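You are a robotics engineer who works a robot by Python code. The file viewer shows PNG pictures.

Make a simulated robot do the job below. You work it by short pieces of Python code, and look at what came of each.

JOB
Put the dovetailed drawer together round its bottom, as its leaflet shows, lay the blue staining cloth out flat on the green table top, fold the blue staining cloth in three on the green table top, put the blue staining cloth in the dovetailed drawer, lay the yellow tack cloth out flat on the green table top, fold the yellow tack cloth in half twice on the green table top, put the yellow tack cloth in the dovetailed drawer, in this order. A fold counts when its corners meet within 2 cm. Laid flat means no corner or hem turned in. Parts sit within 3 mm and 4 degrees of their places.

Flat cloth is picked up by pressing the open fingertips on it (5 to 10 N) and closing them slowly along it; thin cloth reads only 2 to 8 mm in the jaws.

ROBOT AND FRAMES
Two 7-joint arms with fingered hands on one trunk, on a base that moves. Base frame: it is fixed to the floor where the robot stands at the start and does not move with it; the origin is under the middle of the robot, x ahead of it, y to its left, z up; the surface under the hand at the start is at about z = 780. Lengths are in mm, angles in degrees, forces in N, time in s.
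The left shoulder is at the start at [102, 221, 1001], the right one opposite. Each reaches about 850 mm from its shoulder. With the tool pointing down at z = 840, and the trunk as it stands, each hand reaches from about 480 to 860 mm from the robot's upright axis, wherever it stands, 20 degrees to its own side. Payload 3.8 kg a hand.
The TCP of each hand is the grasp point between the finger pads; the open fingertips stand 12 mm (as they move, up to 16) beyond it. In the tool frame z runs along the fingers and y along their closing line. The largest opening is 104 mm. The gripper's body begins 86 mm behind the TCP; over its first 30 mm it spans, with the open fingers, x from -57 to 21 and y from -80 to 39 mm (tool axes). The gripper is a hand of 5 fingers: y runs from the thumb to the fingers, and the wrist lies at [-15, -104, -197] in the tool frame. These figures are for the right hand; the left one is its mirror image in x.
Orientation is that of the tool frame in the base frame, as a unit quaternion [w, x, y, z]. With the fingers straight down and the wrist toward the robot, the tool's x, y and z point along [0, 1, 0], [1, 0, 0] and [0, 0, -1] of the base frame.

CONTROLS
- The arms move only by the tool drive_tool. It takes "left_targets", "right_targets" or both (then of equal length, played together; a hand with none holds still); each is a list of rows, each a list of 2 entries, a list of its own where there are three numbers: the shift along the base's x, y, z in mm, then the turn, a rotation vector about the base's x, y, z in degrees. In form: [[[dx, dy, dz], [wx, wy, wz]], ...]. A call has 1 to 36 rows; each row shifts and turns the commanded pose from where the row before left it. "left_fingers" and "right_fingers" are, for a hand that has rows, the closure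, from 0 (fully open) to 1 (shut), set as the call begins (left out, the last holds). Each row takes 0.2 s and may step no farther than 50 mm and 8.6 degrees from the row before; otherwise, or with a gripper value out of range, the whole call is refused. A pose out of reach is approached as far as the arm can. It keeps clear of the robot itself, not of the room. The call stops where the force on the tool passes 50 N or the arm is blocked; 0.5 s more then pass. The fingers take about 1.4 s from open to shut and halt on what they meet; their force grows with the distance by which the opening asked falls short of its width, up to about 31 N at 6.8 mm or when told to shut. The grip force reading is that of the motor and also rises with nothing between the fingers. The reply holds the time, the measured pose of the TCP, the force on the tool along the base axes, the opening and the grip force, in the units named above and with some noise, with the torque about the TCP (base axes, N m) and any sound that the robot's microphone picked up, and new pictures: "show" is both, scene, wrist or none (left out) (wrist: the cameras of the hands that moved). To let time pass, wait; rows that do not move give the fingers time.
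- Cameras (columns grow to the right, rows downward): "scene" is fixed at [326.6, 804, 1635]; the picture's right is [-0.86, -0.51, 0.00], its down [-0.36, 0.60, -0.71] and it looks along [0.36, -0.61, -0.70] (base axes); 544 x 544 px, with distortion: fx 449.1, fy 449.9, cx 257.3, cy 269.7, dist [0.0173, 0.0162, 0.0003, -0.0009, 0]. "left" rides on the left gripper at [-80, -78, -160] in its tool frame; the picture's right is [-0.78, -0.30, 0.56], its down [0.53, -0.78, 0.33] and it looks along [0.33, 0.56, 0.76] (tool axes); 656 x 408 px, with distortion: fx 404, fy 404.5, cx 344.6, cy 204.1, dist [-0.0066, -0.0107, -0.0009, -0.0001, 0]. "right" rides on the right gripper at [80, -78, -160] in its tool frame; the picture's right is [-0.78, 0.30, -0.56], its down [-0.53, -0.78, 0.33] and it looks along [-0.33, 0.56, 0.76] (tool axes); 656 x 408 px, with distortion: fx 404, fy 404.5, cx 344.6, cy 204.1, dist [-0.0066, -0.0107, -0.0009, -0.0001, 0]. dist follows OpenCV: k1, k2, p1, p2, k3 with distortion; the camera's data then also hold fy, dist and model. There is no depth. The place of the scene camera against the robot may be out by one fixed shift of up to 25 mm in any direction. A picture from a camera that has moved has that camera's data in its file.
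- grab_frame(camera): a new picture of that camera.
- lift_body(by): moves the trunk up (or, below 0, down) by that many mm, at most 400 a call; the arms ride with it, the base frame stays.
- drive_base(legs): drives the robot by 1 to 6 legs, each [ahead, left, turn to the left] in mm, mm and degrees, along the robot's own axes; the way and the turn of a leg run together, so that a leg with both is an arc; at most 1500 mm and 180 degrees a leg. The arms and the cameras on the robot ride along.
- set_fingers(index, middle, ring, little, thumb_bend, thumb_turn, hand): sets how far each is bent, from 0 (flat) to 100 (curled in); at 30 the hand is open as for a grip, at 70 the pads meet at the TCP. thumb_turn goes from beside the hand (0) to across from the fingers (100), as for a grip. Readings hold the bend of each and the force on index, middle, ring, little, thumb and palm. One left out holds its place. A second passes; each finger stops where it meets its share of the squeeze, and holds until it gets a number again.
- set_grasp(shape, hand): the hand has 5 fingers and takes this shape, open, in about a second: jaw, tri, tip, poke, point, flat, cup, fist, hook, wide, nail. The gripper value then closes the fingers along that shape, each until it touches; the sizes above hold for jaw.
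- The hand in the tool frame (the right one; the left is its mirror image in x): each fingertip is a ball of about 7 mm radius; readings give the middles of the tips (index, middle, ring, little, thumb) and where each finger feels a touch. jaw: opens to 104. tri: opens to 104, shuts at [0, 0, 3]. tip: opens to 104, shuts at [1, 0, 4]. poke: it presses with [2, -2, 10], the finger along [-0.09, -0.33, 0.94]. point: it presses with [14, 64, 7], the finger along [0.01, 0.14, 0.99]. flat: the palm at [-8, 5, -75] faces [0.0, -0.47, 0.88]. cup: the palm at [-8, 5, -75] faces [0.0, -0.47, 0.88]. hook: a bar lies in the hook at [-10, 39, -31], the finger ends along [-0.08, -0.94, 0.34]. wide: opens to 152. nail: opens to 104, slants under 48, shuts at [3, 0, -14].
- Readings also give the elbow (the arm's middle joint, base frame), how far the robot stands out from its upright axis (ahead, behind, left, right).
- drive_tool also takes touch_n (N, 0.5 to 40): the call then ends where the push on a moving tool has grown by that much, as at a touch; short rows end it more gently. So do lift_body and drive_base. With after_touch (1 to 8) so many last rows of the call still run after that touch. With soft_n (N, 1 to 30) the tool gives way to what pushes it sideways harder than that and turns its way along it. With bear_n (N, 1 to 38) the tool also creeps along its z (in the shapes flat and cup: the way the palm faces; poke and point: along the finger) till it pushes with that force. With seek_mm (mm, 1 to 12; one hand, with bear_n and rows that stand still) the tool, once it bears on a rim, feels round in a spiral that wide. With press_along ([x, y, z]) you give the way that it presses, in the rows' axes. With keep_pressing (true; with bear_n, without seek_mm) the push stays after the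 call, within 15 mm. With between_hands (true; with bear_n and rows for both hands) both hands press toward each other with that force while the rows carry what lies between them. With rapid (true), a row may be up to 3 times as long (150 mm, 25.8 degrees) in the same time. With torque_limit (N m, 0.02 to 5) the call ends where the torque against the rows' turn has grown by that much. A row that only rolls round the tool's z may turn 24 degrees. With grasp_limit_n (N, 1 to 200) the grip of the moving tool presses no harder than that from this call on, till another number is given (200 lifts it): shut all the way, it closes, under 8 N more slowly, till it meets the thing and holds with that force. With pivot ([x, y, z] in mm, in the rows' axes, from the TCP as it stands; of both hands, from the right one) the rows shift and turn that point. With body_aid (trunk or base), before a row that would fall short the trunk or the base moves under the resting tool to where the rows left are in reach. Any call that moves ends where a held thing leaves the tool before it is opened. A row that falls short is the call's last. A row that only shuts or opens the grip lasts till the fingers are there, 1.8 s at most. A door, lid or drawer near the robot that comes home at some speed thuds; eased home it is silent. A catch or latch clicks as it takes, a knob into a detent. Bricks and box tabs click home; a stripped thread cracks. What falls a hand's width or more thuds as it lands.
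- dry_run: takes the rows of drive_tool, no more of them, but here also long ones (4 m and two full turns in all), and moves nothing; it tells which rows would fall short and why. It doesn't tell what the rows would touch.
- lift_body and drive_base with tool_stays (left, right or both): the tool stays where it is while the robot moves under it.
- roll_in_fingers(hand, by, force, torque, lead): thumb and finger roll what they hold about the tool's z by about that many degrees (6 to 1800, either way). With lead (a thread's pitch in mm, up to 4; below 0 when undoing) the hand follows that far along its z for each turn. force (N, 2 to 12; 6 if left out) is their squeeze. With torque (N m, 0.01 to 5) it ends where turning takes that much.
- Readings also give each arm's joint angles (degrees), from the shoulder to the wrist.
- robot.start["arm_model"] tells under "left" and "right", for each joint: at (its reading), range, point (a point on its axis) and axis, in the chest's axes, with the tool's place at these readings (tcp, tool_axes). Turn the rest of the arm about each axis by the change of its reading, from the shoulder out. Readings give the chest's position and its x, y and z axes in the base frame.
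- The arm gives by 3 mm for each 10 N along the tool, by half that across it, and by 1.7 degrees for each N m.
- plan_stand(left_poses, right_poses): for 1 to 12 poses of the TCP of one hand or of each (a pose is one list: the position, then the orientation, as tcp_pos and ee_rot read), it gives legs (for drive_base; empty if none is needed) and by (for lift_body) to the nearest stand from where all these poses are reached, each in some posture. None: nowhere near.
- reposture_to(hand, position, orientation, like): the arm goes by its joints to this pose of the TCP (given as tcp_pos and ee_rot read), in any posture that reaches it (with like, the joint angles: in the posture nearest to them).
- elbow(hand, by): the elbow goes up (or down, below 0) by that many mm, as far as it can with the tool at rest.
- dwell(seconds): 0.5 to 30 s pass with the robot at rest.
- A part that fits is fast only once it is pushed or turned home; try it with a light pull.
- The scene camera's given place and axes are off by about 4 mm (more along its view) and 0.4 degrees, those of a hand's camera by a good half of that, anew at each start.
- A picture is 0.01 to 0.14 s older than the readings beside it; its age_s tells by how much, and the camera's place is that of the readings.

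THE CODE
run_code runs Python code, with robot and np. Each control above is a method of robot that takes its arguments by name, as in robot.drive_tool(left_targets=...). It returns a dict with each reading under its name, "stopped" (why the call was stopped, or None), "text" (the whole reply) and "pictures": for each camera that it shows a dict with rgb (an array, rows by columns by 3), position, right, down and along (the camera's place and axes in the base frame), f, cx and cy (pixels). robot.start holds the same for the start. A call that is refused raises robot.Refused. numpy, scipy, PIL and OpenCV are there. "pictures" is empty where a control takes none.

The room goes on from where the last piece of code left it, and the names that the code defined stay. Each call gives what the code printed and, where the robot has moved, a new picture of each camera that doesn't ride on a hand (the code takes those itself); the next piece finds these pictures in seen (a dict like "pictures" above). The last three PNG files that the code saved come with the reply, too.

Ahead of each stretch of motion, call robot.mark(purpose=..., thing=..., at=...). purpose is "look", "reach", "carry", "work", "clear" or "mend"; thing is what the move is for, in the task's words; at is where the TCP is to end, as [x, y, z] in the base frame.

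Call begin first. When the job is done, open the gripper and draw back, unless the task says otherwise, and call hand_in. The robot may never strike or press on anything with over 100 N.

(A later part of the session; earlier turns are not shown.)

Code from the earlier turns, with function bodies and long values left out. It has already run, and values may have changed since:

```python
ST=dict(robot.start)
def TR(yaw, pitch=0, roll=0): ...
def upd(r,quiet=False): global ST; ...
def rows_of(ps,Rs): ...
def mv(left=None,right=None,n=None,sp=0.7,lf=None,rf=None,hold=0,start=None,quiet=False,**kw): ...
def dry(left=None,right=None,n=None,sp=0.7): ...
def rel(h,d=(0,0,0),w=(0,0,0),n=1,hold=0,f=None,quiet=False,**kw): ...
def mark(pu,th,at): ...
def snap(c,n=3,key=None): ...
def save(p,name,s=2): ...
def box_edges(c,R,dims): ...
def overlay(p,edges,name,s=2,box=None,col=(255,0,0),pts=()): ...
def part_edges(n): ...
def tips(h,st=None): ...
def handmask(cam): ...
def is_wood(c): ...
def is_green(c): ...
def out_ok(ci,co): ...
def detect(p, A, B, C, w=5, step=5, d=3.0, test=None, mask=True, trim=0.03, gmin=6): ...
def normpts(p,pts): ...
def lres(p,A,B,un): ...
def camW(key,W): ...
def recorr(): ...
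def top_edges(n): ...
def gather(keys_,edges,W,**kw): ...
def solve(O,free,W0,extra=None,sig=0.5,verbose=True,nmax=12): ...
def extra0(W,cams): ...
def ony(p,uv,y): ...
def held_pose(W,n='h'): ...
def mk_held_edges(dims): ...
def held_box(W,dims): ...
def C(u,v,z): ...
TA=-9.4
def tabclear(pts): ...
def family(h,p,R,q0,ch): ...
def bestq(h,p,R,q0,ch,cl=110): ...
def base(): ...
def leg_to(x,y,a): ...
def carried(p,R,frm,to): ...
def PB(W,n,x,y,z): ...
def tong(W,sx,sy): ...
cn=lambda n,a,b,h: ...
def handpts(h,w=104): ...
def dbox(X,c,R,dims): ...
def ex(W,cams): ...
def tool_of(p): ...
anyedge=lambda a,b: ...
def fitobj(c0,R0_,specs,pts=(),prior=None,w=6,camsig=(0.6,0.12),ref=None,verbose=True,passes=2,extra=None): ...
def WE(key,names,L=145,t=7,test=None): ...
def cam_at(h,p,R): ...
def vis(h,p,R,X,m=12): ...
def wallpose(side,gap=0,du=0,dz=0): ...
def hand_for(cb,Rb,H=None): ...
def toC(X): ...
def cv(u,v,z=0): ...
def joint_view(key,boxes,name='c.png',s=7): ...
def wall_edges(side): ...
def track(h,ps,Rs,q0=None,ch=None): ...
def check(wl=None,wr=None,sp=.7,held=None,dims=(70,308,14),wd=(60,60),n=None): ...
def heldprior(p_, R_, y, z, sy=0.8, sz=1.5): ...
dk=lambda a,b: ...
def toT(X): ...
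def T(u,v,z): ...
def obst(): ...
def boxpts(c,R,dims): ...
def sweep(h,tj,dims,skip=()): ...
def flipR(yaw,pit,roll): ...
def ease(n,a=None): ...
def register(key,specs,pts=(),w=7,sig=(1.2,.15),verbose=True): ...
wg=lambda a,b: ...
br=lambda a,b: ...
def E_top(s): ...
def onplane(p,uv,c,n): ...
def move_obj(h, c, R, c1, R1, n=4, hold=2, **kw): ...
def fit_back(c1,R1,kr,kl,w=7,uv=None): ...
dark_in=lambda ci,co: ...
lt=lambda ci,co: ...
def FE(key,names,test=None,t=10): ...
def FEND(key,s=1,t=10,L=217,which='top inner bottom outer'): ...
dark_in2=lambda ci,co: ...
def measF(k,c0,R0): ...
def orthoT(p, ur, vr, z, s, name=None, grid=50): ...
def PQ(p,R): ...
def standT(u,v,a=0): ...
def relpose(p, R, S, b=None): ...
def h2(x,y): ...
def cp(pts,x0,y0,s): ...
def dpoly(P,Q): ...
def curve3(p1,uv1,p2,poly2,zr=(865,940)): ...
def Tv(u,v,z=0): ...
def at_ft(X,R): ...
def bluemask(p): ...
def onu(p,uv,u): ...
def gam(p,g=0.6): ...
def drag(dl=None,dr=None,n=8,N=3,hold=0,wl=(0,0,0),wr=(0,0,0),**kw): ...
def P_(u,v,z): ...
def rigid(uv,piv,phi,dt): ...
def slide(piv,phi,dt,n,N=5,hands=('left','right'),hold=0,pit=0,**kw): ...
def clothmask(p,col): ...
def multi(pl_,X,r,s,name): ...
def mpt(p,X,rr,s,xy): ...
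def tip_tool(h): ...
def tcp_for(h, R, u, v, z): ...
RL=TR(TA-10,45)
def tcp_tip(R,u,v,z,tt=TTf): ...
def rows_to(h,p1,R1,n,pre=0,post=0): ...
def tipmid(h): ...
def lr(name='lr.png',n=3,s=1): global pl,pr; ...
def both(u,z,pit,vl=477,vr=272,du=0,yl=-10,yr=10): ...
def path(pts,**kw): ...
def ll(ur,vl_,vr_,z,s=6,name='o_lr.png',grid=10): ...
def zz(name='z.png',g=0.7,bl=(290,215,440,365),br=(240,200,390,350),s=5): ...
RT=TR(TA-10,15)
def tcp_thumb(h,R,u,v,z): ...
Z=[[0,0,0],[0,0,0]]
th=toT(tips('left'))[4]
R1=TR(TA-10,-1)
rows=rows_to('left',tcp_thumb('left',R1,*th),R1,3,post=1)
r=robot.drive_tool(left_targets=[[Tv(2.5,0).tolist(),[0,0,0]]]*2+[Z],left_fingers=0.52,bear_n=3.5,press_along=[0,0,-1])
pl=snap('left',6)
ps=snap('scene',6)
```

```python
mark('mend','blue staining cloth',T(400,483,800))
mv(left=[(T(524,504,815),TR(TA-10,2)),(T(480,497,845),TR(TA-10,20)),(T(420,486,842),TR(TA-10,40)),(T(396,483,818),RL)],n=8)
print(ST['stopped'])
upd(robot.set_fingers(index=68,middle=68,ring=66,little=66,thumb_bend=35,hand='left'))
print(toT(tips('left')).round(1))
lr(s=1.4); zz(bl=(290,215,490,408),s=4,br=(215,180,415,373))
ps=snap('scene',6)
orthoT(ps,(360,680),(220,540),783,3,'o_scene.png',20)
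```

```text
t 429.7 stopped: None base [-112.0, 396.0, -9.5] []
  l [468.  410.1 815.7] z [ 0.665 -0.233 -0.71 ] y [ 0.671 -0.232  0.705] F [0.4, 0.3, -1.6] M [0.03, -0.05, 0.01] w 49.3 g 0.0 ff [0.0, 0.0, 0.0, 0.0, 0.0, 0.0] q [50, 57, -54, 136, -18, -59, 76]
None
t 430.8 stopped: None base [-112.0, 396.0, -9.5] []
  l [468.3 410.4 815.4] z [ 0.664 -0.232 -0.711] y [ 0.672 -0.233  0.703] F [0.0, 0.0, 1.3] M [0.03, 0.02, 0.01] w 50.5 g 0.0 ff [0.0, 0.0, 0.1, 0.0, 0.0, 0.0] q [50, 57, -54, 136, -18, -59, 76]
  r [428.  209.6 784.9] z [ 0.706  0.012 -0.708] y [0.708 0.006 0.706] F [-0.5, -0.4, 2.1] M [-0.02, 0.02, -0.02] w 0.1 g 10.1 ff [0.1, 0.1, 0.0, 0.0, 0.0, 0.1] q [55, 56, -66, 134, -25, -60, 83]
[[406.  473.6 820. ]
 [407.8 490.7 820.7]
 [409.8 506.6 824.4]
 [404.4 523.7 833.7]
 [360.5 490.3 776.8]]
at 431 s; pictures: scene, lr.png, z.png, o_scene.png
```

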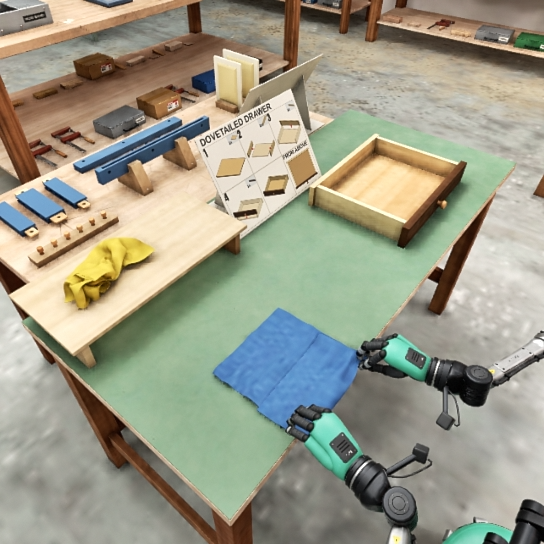

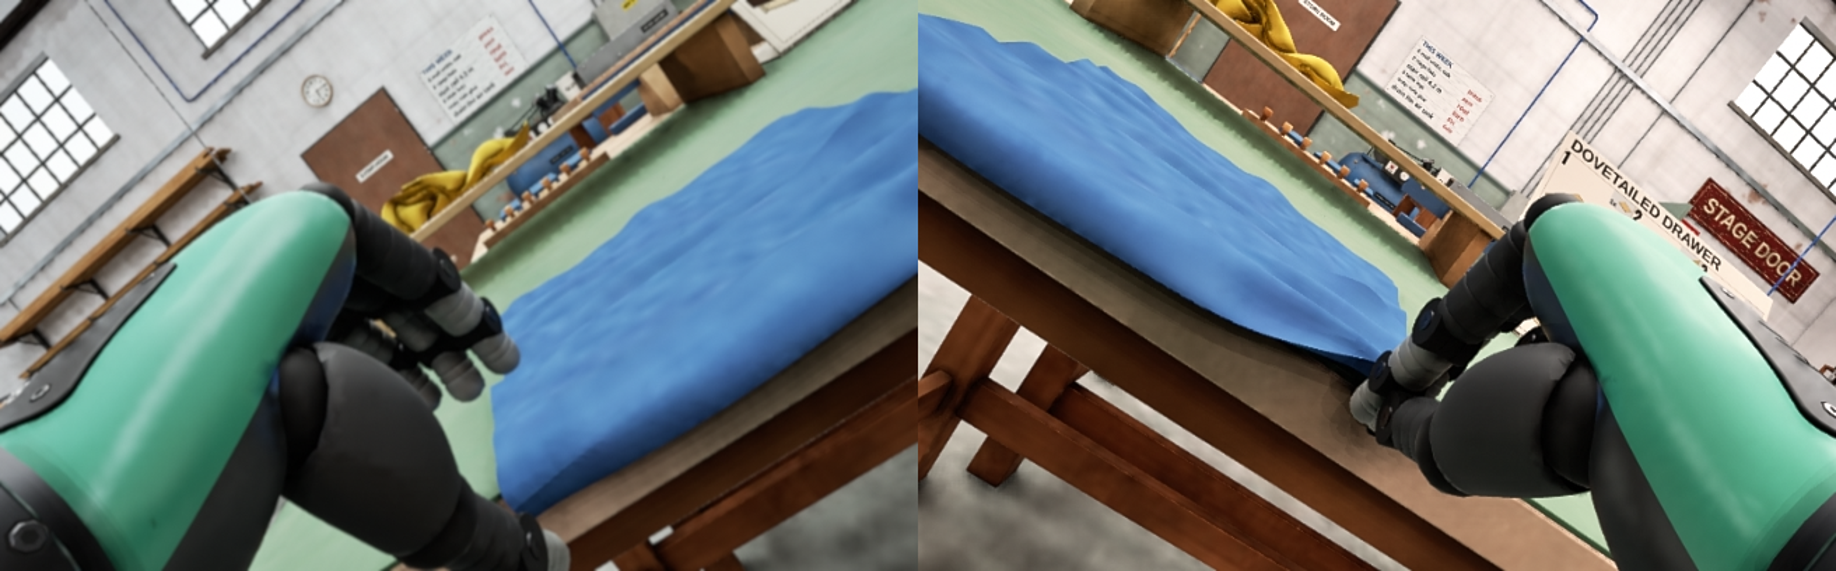

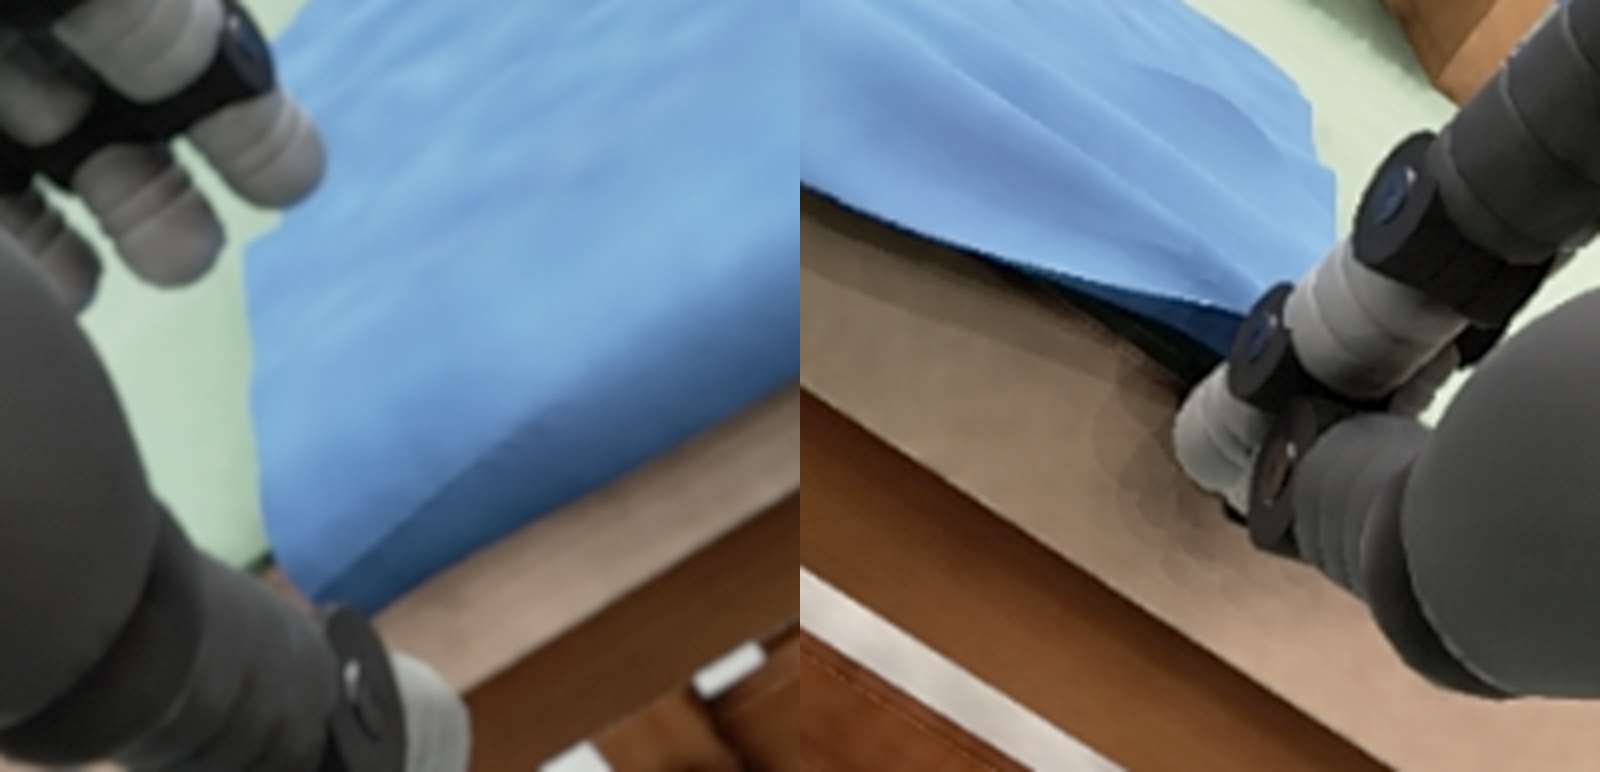

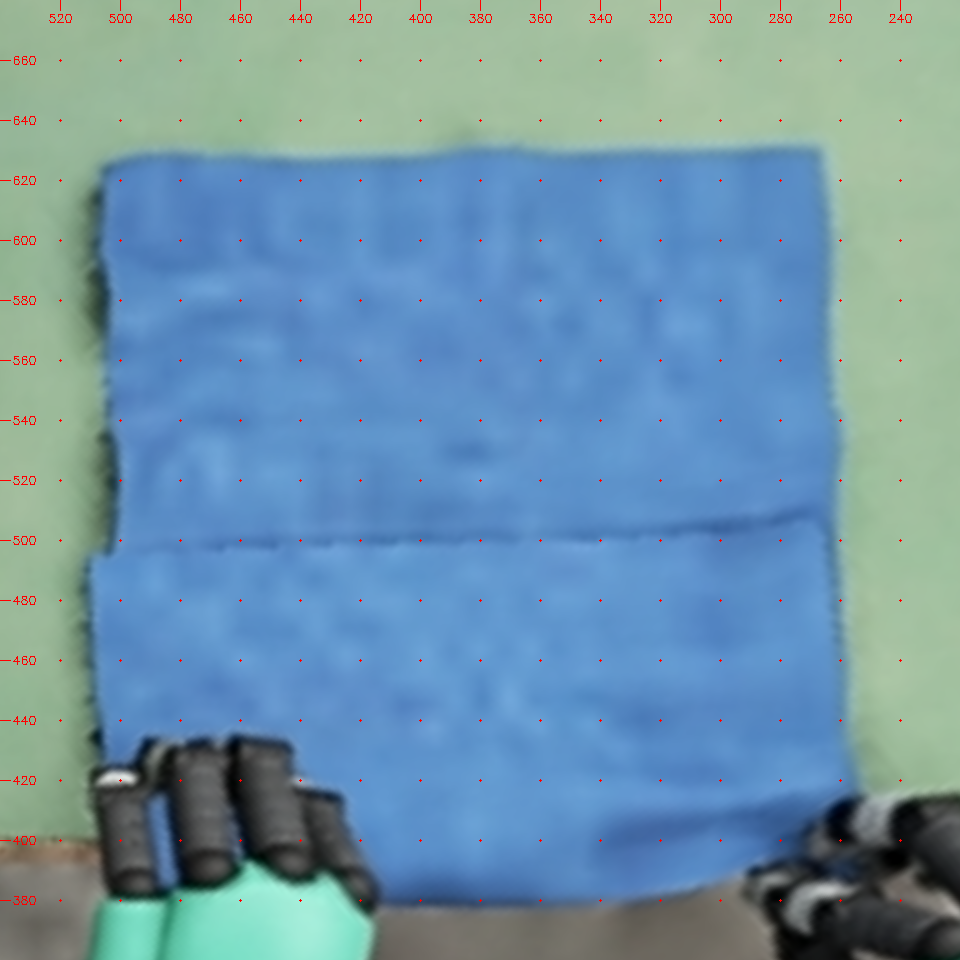

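```python
for uv in [(395,362.5),(440,335),(480,313)]:
    print([toT(onu(pl,uv,u)).round(1)[0].tolist() for u in (382,386,390)])
print('top hinge',[toT(onu(pl,(390,347),u)).round(1)[0].tolist() for u in (378,382,386)])
for pit in (50,55,60):
    R=TR(TA-10,pit)
    check([(tcp_tip(R,408,482,790),R),(tcp_tip(R,402,482,790),R)],None)
```

```text
[[382.0, 485.3, 777.1], [386.0, 486.6, 774.8], [390.0, 488.0, 772.4]]
[[382.0, 461.1, 776.8], [386.0, 461.9, 774.4], [390.0, 462.6, 772.0]]
[[382.0, 441.1, 775.5], [386.0, 441.4, 773.1], [390.0, 441.6, 770.7]]
top hinge [[378.0, 481.3, 787.0], [382.0, 482.6, 784.8], [386.0, 483.8, 782.7]]
left rows 2 maxerr 0 min margin 8 elbow clear 208 end q [ 43.  56. -56. 132. -35. -55.  85.] [155. 808. 837.]
hand-hand [110, 107, 109]
left rows 3 maxerr 0 min margin 8 elbow clear 205 end q [ 40.  55. -56. 130. -46. -54.  91.] [147. 807. 829.]
hand-hand [110, 107, 110, 113]
left rows 4 maxerr 0 min margin 8 elbow clear 203 end q [ 37.  54. -56. 128. -57. -53.  97.] [140. 804. 822.]
hand-hand [110, 107, 109, 115, 118]
at 431 s; pictures: none, as the robot has not moved
```

```python
R55=TR(TA-10,55)
tt=tip_tool('left'); tt=(tt[0]+tt[1])/2
mv(left=[(tcp_tip(R55,407,483,793,tt),R55)],n=4,quiet=True)
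r=robot.drive_tool(left_targets=[Z]*3,bear_n=3,press_along=[0,0,-1]); upd(r)
print(toT(tips('left')).round(1))
pl=snap('left',3); pr=snap('right',1); zz('z0.png',bl=(290,215,490,408),s=4,br=(215,180,415,373))
print([toT(onu(pl,(390,300),u)).round(1)[0].tolist() for u in (382,386,390)])
```

```text
t 433.0 stopped: None base [-112.0, 396.0, -9.5] []
  l [469.7 412.3 784.3] z [ 0.775 -0.271 -0.571] y [ 0.539 -0.188  0.821] F [0.1, -1.1, -0.3] M [-0.01, -0.02, -0.02] w 48.0 g 0.1 ff [0.0, 0.1, 0.0, 0.0, 0.0, 0.1] q [40, 55, -56, 130, -46, -53, 92]
  r [428.  209.6 784.9] z [ 0.706  0.013 -0.708] y [0.708 0.009 0.706] F [-1.0, 0.9, 2.0] M [0.03, -0.01, 0.0] w 0.1 g 9.3 ff [0.0, 0.0, 0.0, 0.0, 0.0, 0.0] q [55, 56, -66, 133, -25, -60, 83]
[[403.7 476.2 791. ]
 [406.3 492.1 789.6]
 [409.1 509.  795.1]
 [401.5 525.4 802.7]
 [369.1 491.1 739.8]]
[[382.0, 468.2, 770.8], [386.0, 469.0, 769.8], [390.0, 469.9, 768.8]]
at 433 s; pictures: scene, z0.png
```

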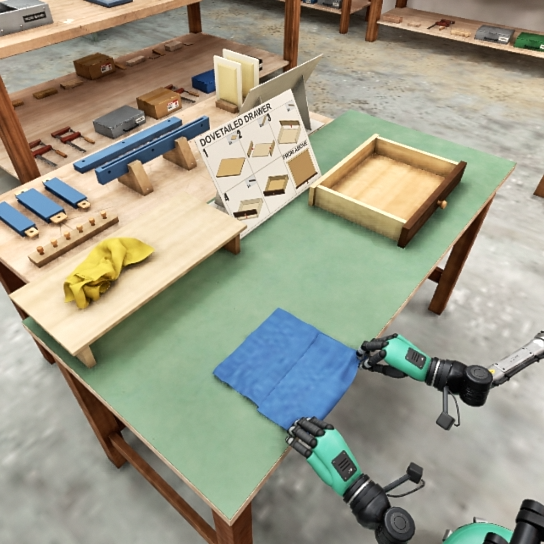

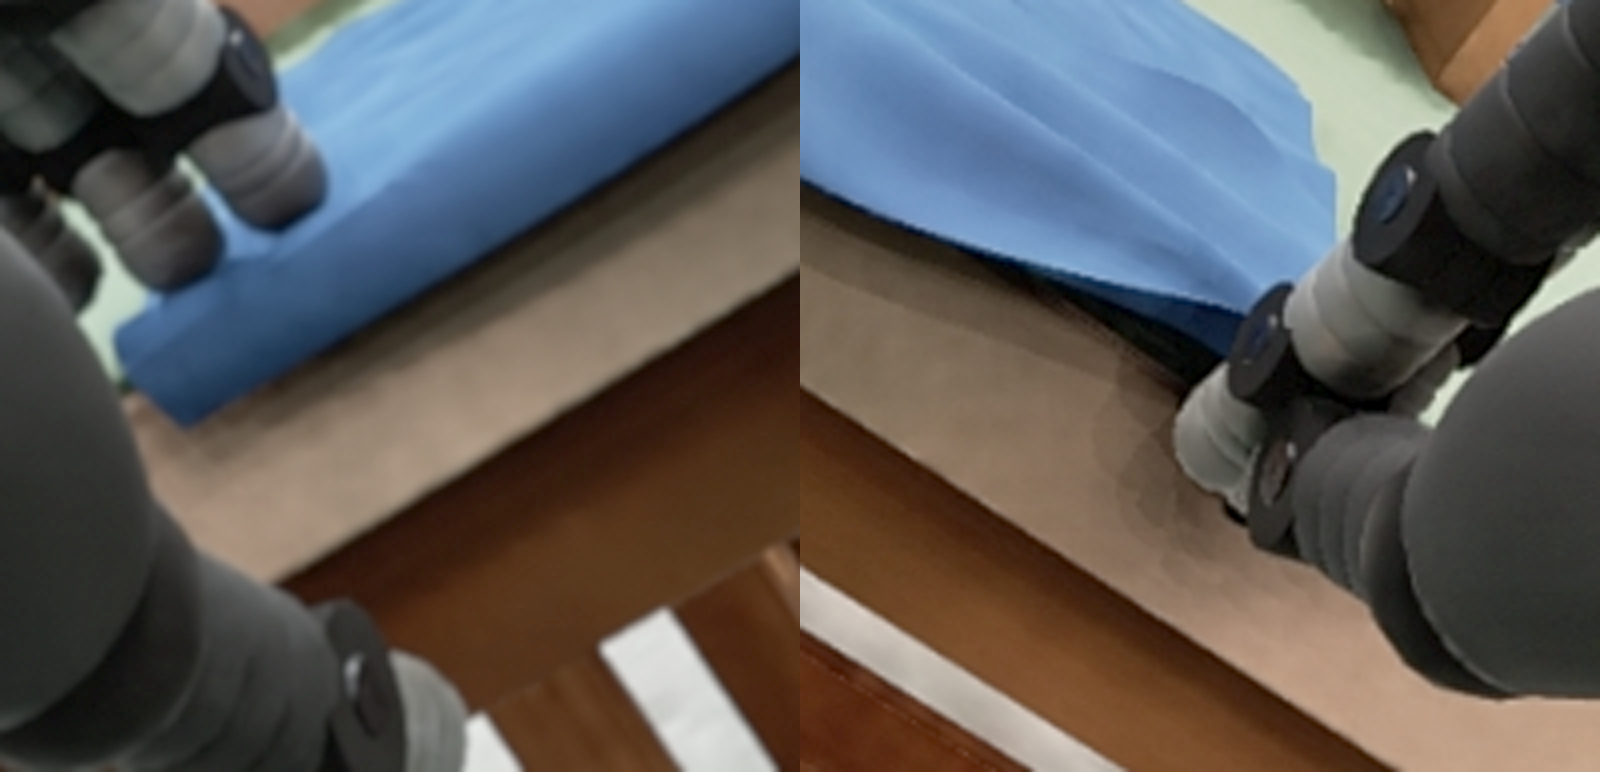

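```python
r=robot.drive_tool(left_targets=[[Tv(1,0,-1).tolist(),[0,0,0]]]+[Z]*2,bear_n=3,press_along=[0,0,-1]); upd(r)
upd(robot.set_fingers(thumb_bend=66,hand='left'))
print(toT(tips('left')).round(1))
pl=snap('left',1); pr=snap('right',1); zz('z0.png',bl=(290,215,490,408),s=4,br=(215,180,415,373))
```

```text
t 433.8 stopped: None base [-112.1, 396.0, -9.5] []
  l [470.3 412.4 782.1] z [ 0.775 -0.274 -0.569] y [ 0.537 -0.189  0.822] F [-1.0, 0.3, 4.0] M [-0.01, -0.02, 0.02] w 48.6 g 0.1 ff [0.0, 0.1, 0.1, 0.0, 0.0, 0.1] q [40, 55, -56, 129, -47, -53, 92]
  r [427.8 209.5 784.9] z [ 0.706  0.012 -0.708] y [0.708 0.006 0.706] F [0.9, 0.0, 1.5] M [-0.01, -0.01, -0.02] w 0.1 g 10.4 ff [0.0, 0.0, 0.0, 0.1, 0.0, 0.0] q [55, 56, -66, 133, -25, -60, 83]
t 434.7 stopped: None base [-112.0, 396.0, -9.5] []
  l [470.6 412.6 781.8] z [ 0.775 -0.273 -0.57 ] y [ 0.538 -0.187  0.822] F [-0.1, -0.4, 3.0] M [-0.04, -0.02, -0.02] w 10.5 g 0.0 ff [0.0, 0.0, 0.1, 0.0, 0.0, 0.1] q [40, 55, -56, 129, -47, -53, 92]
  r [427.9 209.6 785. ] z [ 0.706  0.013 -0.708] y [0.708 0.009 0.706] F [0.4, -0.1, 1.0] M [-0.03, 0.01, 0.02] w 0.1 g 9.8 ff [0.0, 0.1, 0.0, 0.0, 0.0, 0.0] q [55, 56, -66, 133, -25, -60, 83]
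[[405.6 476.4 788.6]
 [408.1 492.8 788.3]
 [410.  509.5 792.6]
 [402.4 525.8 800.2]
 [390.9 482.9 767. ]]
at 435 s; pictures: scene, z0.png
```

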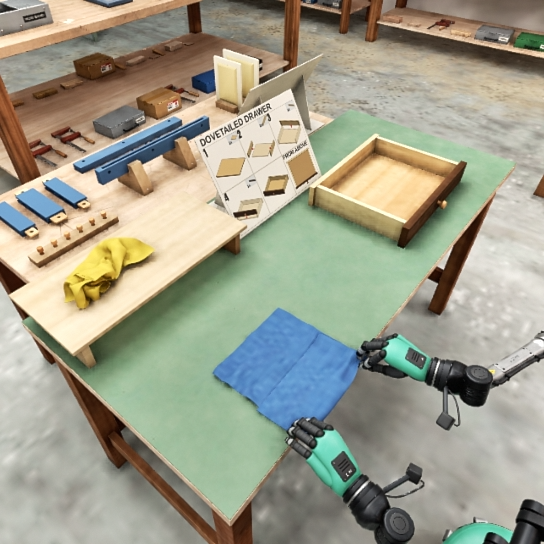

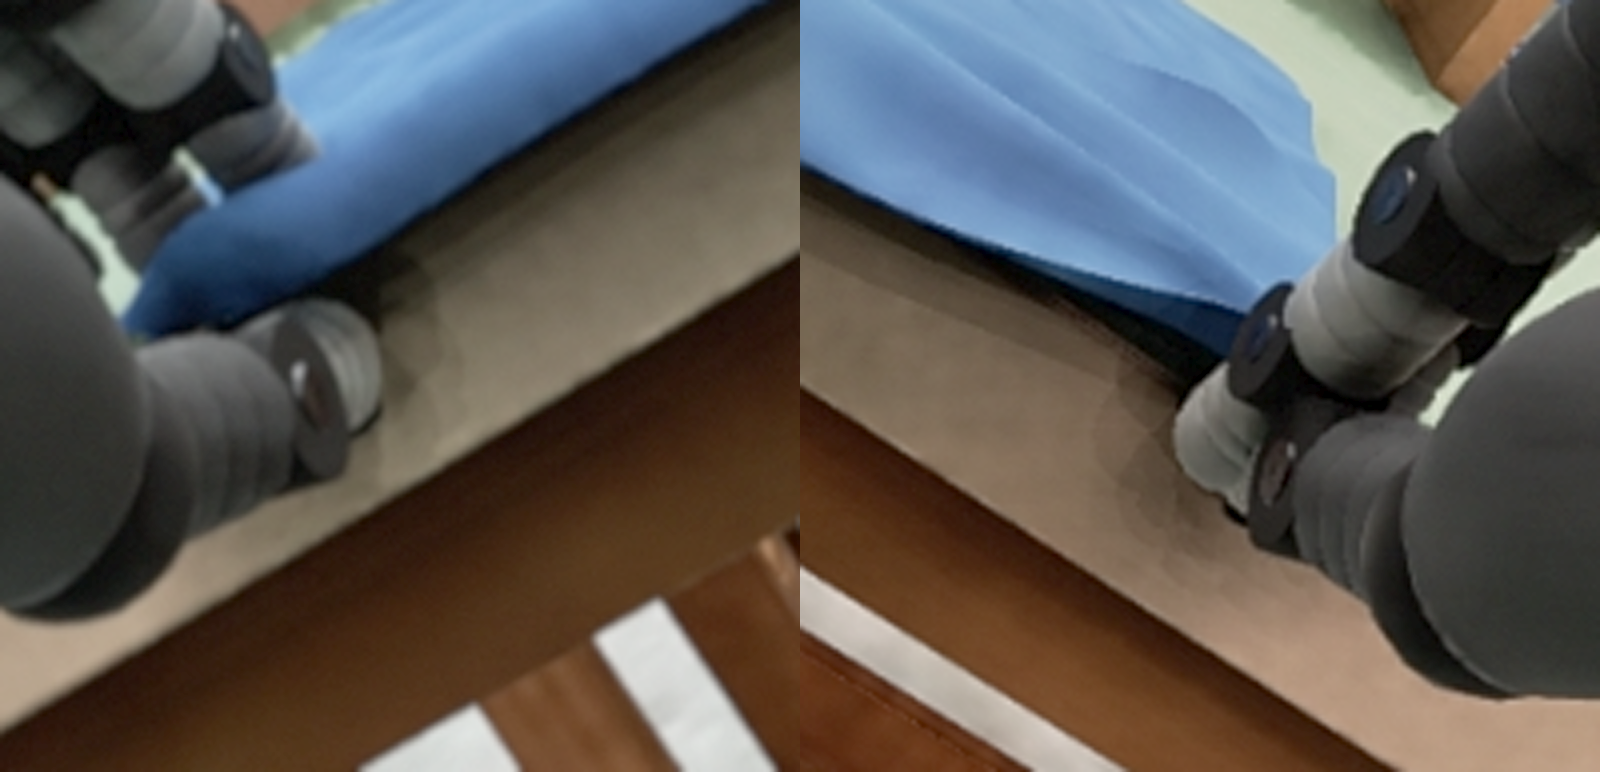

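```python
R43=TR(TA-10,43)
tt=tip_tool('left'); tt=(tt[0]+tt[1])/2
r=robot.drive_tool(left_targets=rows_to('left',tcp_tip(R43,402.5,483,tipmid('left')[2],tt),R43,3),bear_n=3,press_along=[0,0,-1]); upd(r)
upd(robot.set_fingers(thumb_bend=74,hand='left'))
print(tip_tool('left').round(1)); print(toT(tips('left')).round(1))
pl=snap('left',1); pr=snap('right',1); zz('z0.png',bl=(290,215,490,408),s=4,br=(215,180,415,373))
ps=snap('scene',4)
orthoT(ps,(360,680),(220,540),783,3,'o_scene.png',20)
```

```text
t 435.9 stopped: None base [-112.0, 396.0, -9.5] []
  l [466.4 411.8 783.6] z [ 0.643 -0.227 -0.731] y [ 0.689 -0.245  0.682] F [1.1, 0.6, 6.4] M [-0.01, -0.09, -0.01] w 10.9 g 0.1 ff [0.0, 0.0, 0.0, 0.1, 0.0, 0.1] q [46, 56, -55, 134, -22, -57, 78]
  r [427.9 209.5 785. ] z [ 0.706  0.012 -0.708] y [0.708 0.006 0.706] F [0.4, -0.5, 1.1] M [-0.03, -0.01, -0.03] w 0.1 g 10.2 ff [0.0, 0.0, 0.0, 0.0, 0.1, 0.0] q [55, 56, -66, 133, -25, -60, 83]
t 436.7 stopped: None base [-112.1, 396.0, -9.5] []
  l [466.  411.6 783.8] z [ 0.643 -0.23  -0.731] y [ 0.689 -0.245  0.683] F [-0.6, -0.8, 5.5] M [-0.01, -0.07, -0.02] w 4.5 g 0.1 ff [0.0, 0.0, 0.1, 0.1, 0.1, 0.1] q [46, 56, -55, 134, -22, -57, 78]
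  r [427.8 209.5 785. ] z [ 0.706  0.012 -0.708] y [0.708 0.006 0.706] F [0.4, 0.2, 0.9] M [-0.01, -0.01, 0.02] w 0.1 g 9.6 ff [0.0, 0.1, 0.0, 0.0, 0.0, 0.1] q [55, 56, -66, 133, -25, -60, 83]
[[ -6.4  12.7   4.9]
 [ 10.9  13.7   4.8]
 [ 27.4  13.7   0.8]
 [ 42.2  14.1 -12. ]
 [ -4.3  -6.    2.1]]
[[403.8 473.6 788.9]
 [407.5 490.6 789.6]
 [407.8 507.3 792.5]
 [402.1 523.4 802.2]
 [388.8 478.5 778.2]]
at 437 s; pictures: scene, z0.png, o_scene.png
```

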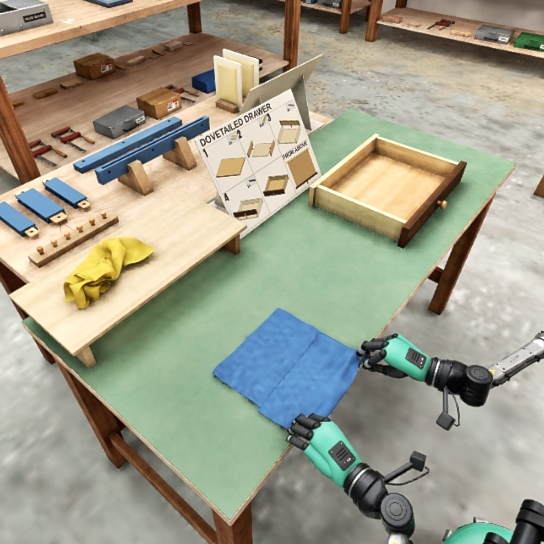

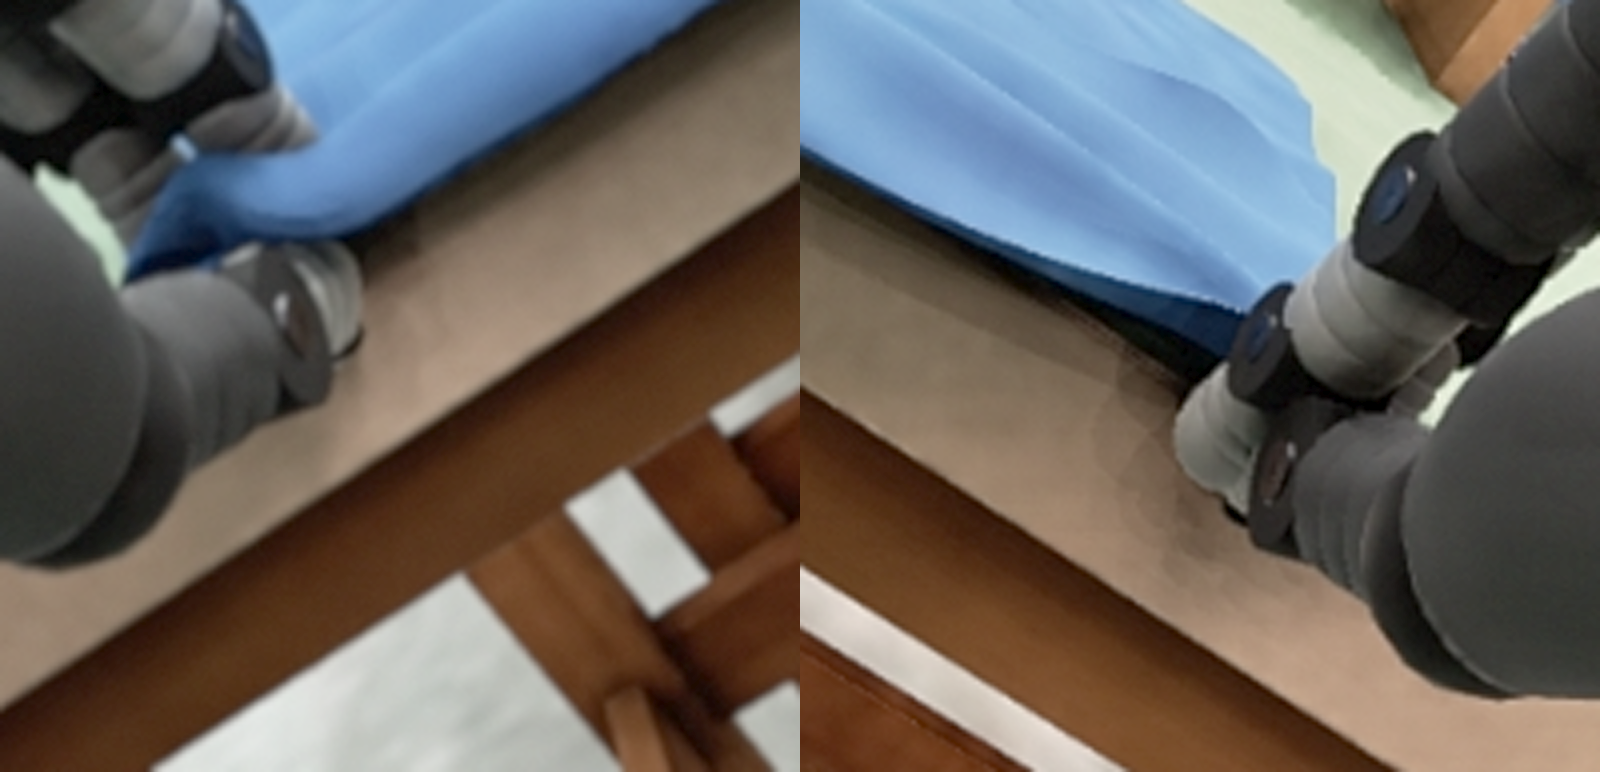

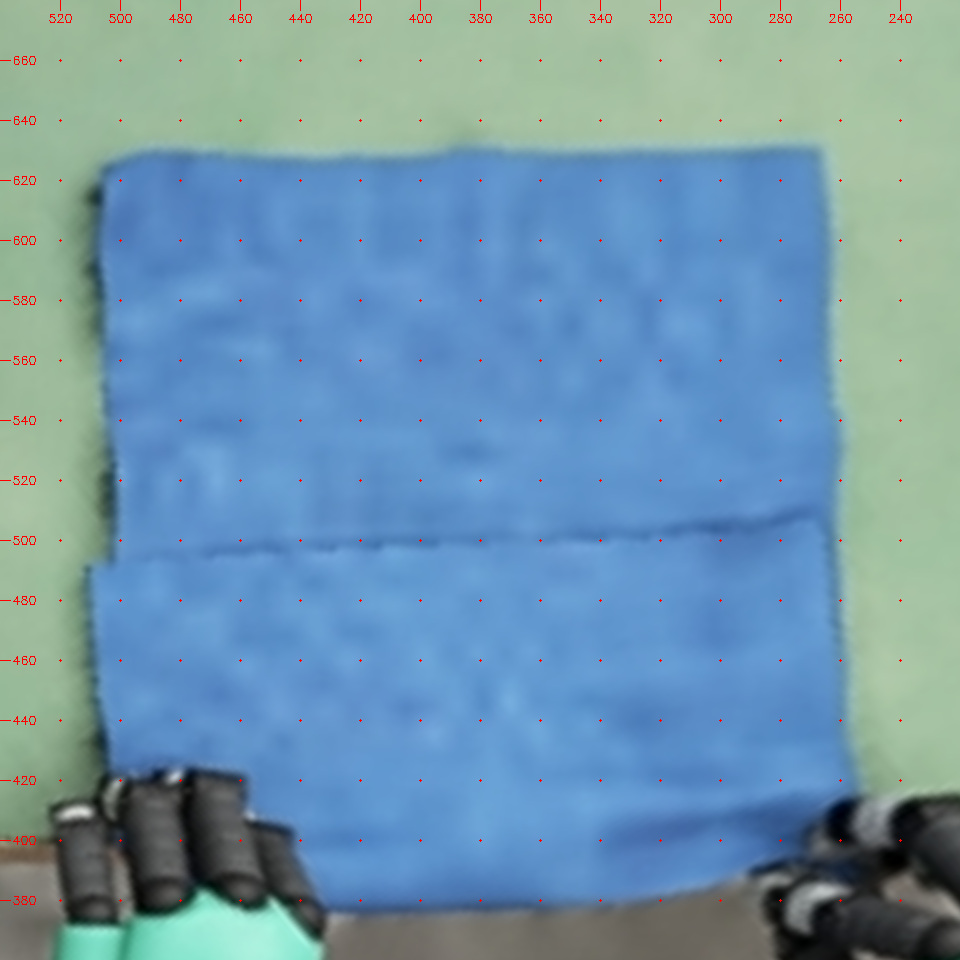

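```python
r=robot.drive_tool(left_targets=[[Tv(1.5,0,2.5).tolist(),[0,0,0]]]*3+[Z]*2,left_fingers=1,grasp_limit_n=10); upd(r)
print(tip_tool('left').round(1)); print(toT(tips('left')).round(1))
lr(s=1.4,n=1)
ps=snap('scene',4)
orthoT(ps,(360,680),(220,540),783,3,'o_scene.png',20)
```

```text
t 437.8 stopped: None base [-112.0, 396.0, -9.5] []
  l [469.3 411.4 789. ] z [ 0.641 -0.227 -0.733] y [ 0.691 -0.245  0.68 ] F [0.5, 0.2, 2.2] M [0.0, 0.02, -0.01] w 5.4 g 10.5 ff [0.0, 0.0, 0.0, 0.1, 0.0, 0.0] q [47, 56, -55, 134, -20, -57, 76]
  r [427.9 209.6 785. ] z [ 0.706  0.012 -0.708] y [0.708 0.006 0.706] F [-0.7, -0.6, 0.8] M [-0.01, 0.01, 0.04] w 0.1 g 10.0 ff [0.1, 0.0, 0.0, 0.0, 0.0, 0.1] q [55, 56, -66, 133, -25, -60, 83]
[[ -5.8  11.8   4.3]
 [ 10.9  10.2   3.1]
 [ 27.8   4.2   0.5]
 [ 42.1   8.2 -11.6]
 [ -0.1  -3.2   0.8]]
[[406.2 474.8 793.9]
 [407.2 491.6 793.7]
 [404.  509.3 791.5]
 [401.3 524.3 803.1]
 [394.  482.7 786.2]]
at 438 s; pictures: scene, lr.png, o_scene.png
```

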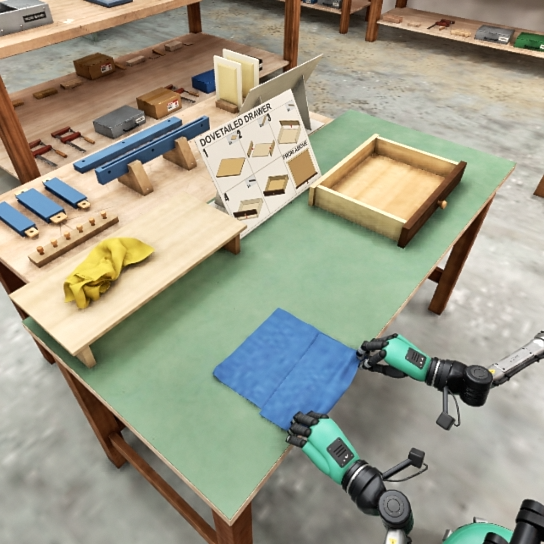

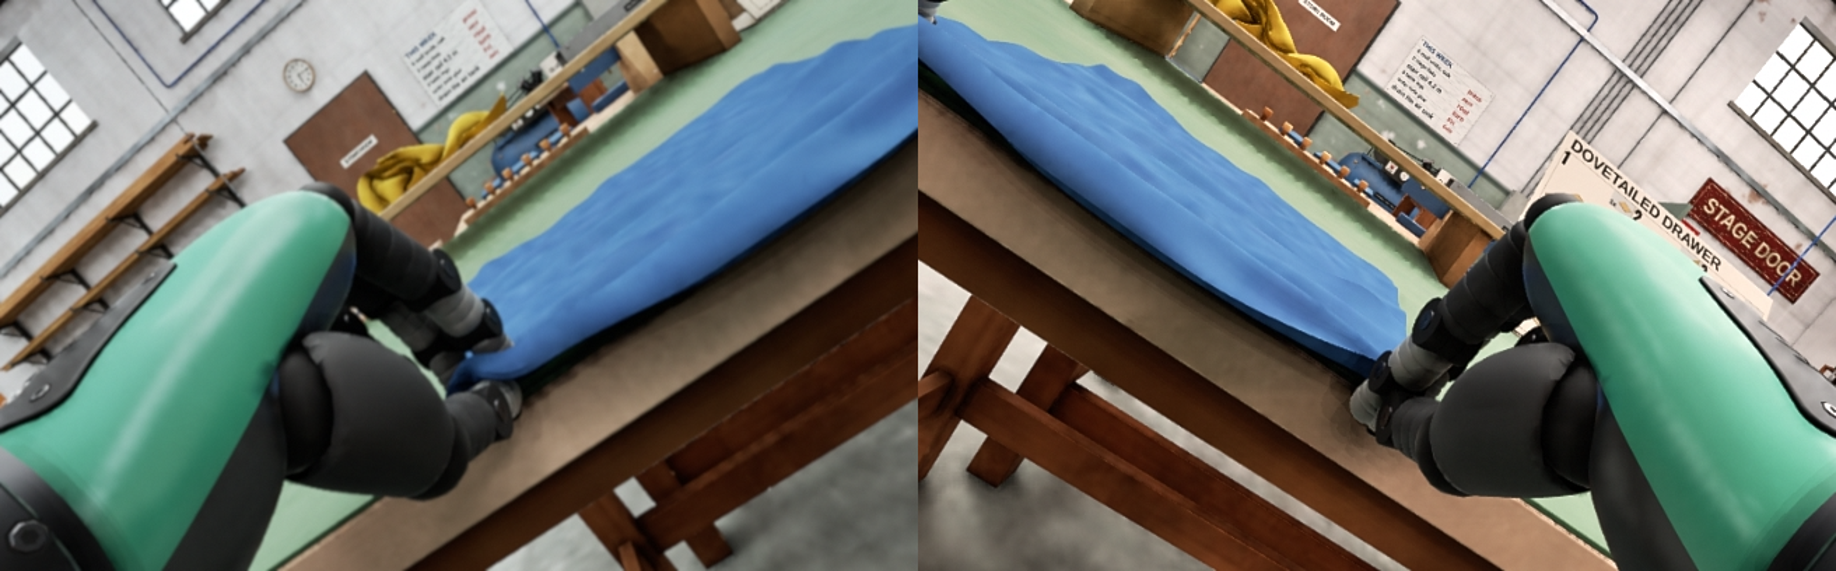

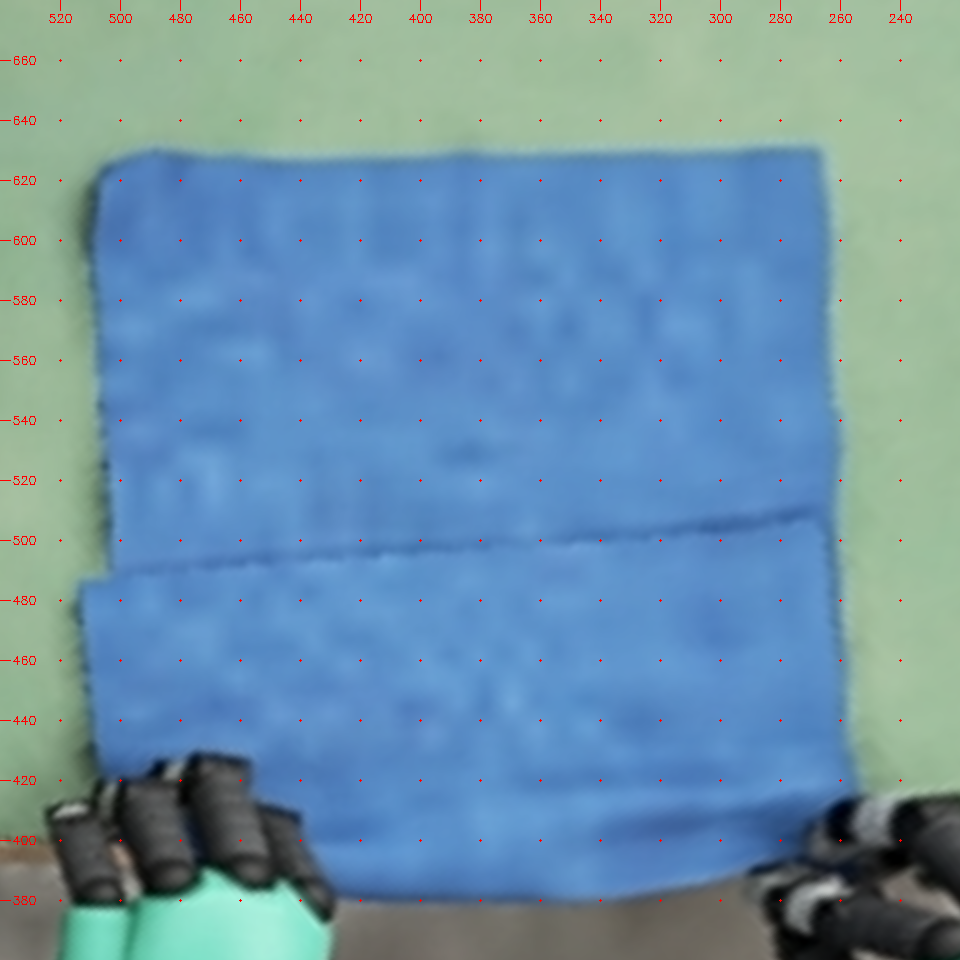

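```python
mark('work','blue staining cloth',T(500,486,803))
RLp=lambda p:TR(TA-10,p); RRp=lambda p:TR(TA+10,p)
mv(left=[(T(388,482,812),RLp(36))],right=[(T(378,277,812),RRp(36))],n=4)
print(tip_tool('left').round(1)[[0,1,4]]);print(tip_tool('right').round(1)[[0,1,4]])
lr(s=1.4,n=1); zz()
ps=snap('scene',4)
orthoT(ps,(360,680),(220,540),783,3,'o_scene.png',20)
```

```text
t 439.2 stopped: None base [-112.1, 396.0, -9.5] []
  l [460.9 412.4 811.9] z [ 0.55  -0.197 -0.812] y [ 0.765 -0.271  0.584] F [-0.2, -0.6, -0.9] M [0.02, 0.01, 0.0] w 5.3 g 10.1 ff [0.0, 0.0, 0.0, 0.1, 0.0, 0.0] q [54, 56, -53, 137, -2, -64, 68]
  r [418.1 212.1 812. ] z [ 0.588  0.008 -0.809] y [0.809 0.011 0.588] F [0.3, 0.9, 0.2] M [0.0, 0.02, 0.0] w 0.1 g 10.4 ff [0.0, 0.0, 0.1, 0.1, 0.0, 0.0] q [62, 56, -62, 138, -4, -67, 72]
[[-6.4 11.1  4.3]
 [10.8  9.4  2.7]
 [-0.1 -3.2  0.8]]
[[  4.6  -2.8   2. ]
 [-10.8   9.5   4.5]
 [ -2.8  -2.7   1.4]]
at 440 s; pictures: scene, lr.png, z.png, o_scene.png
```

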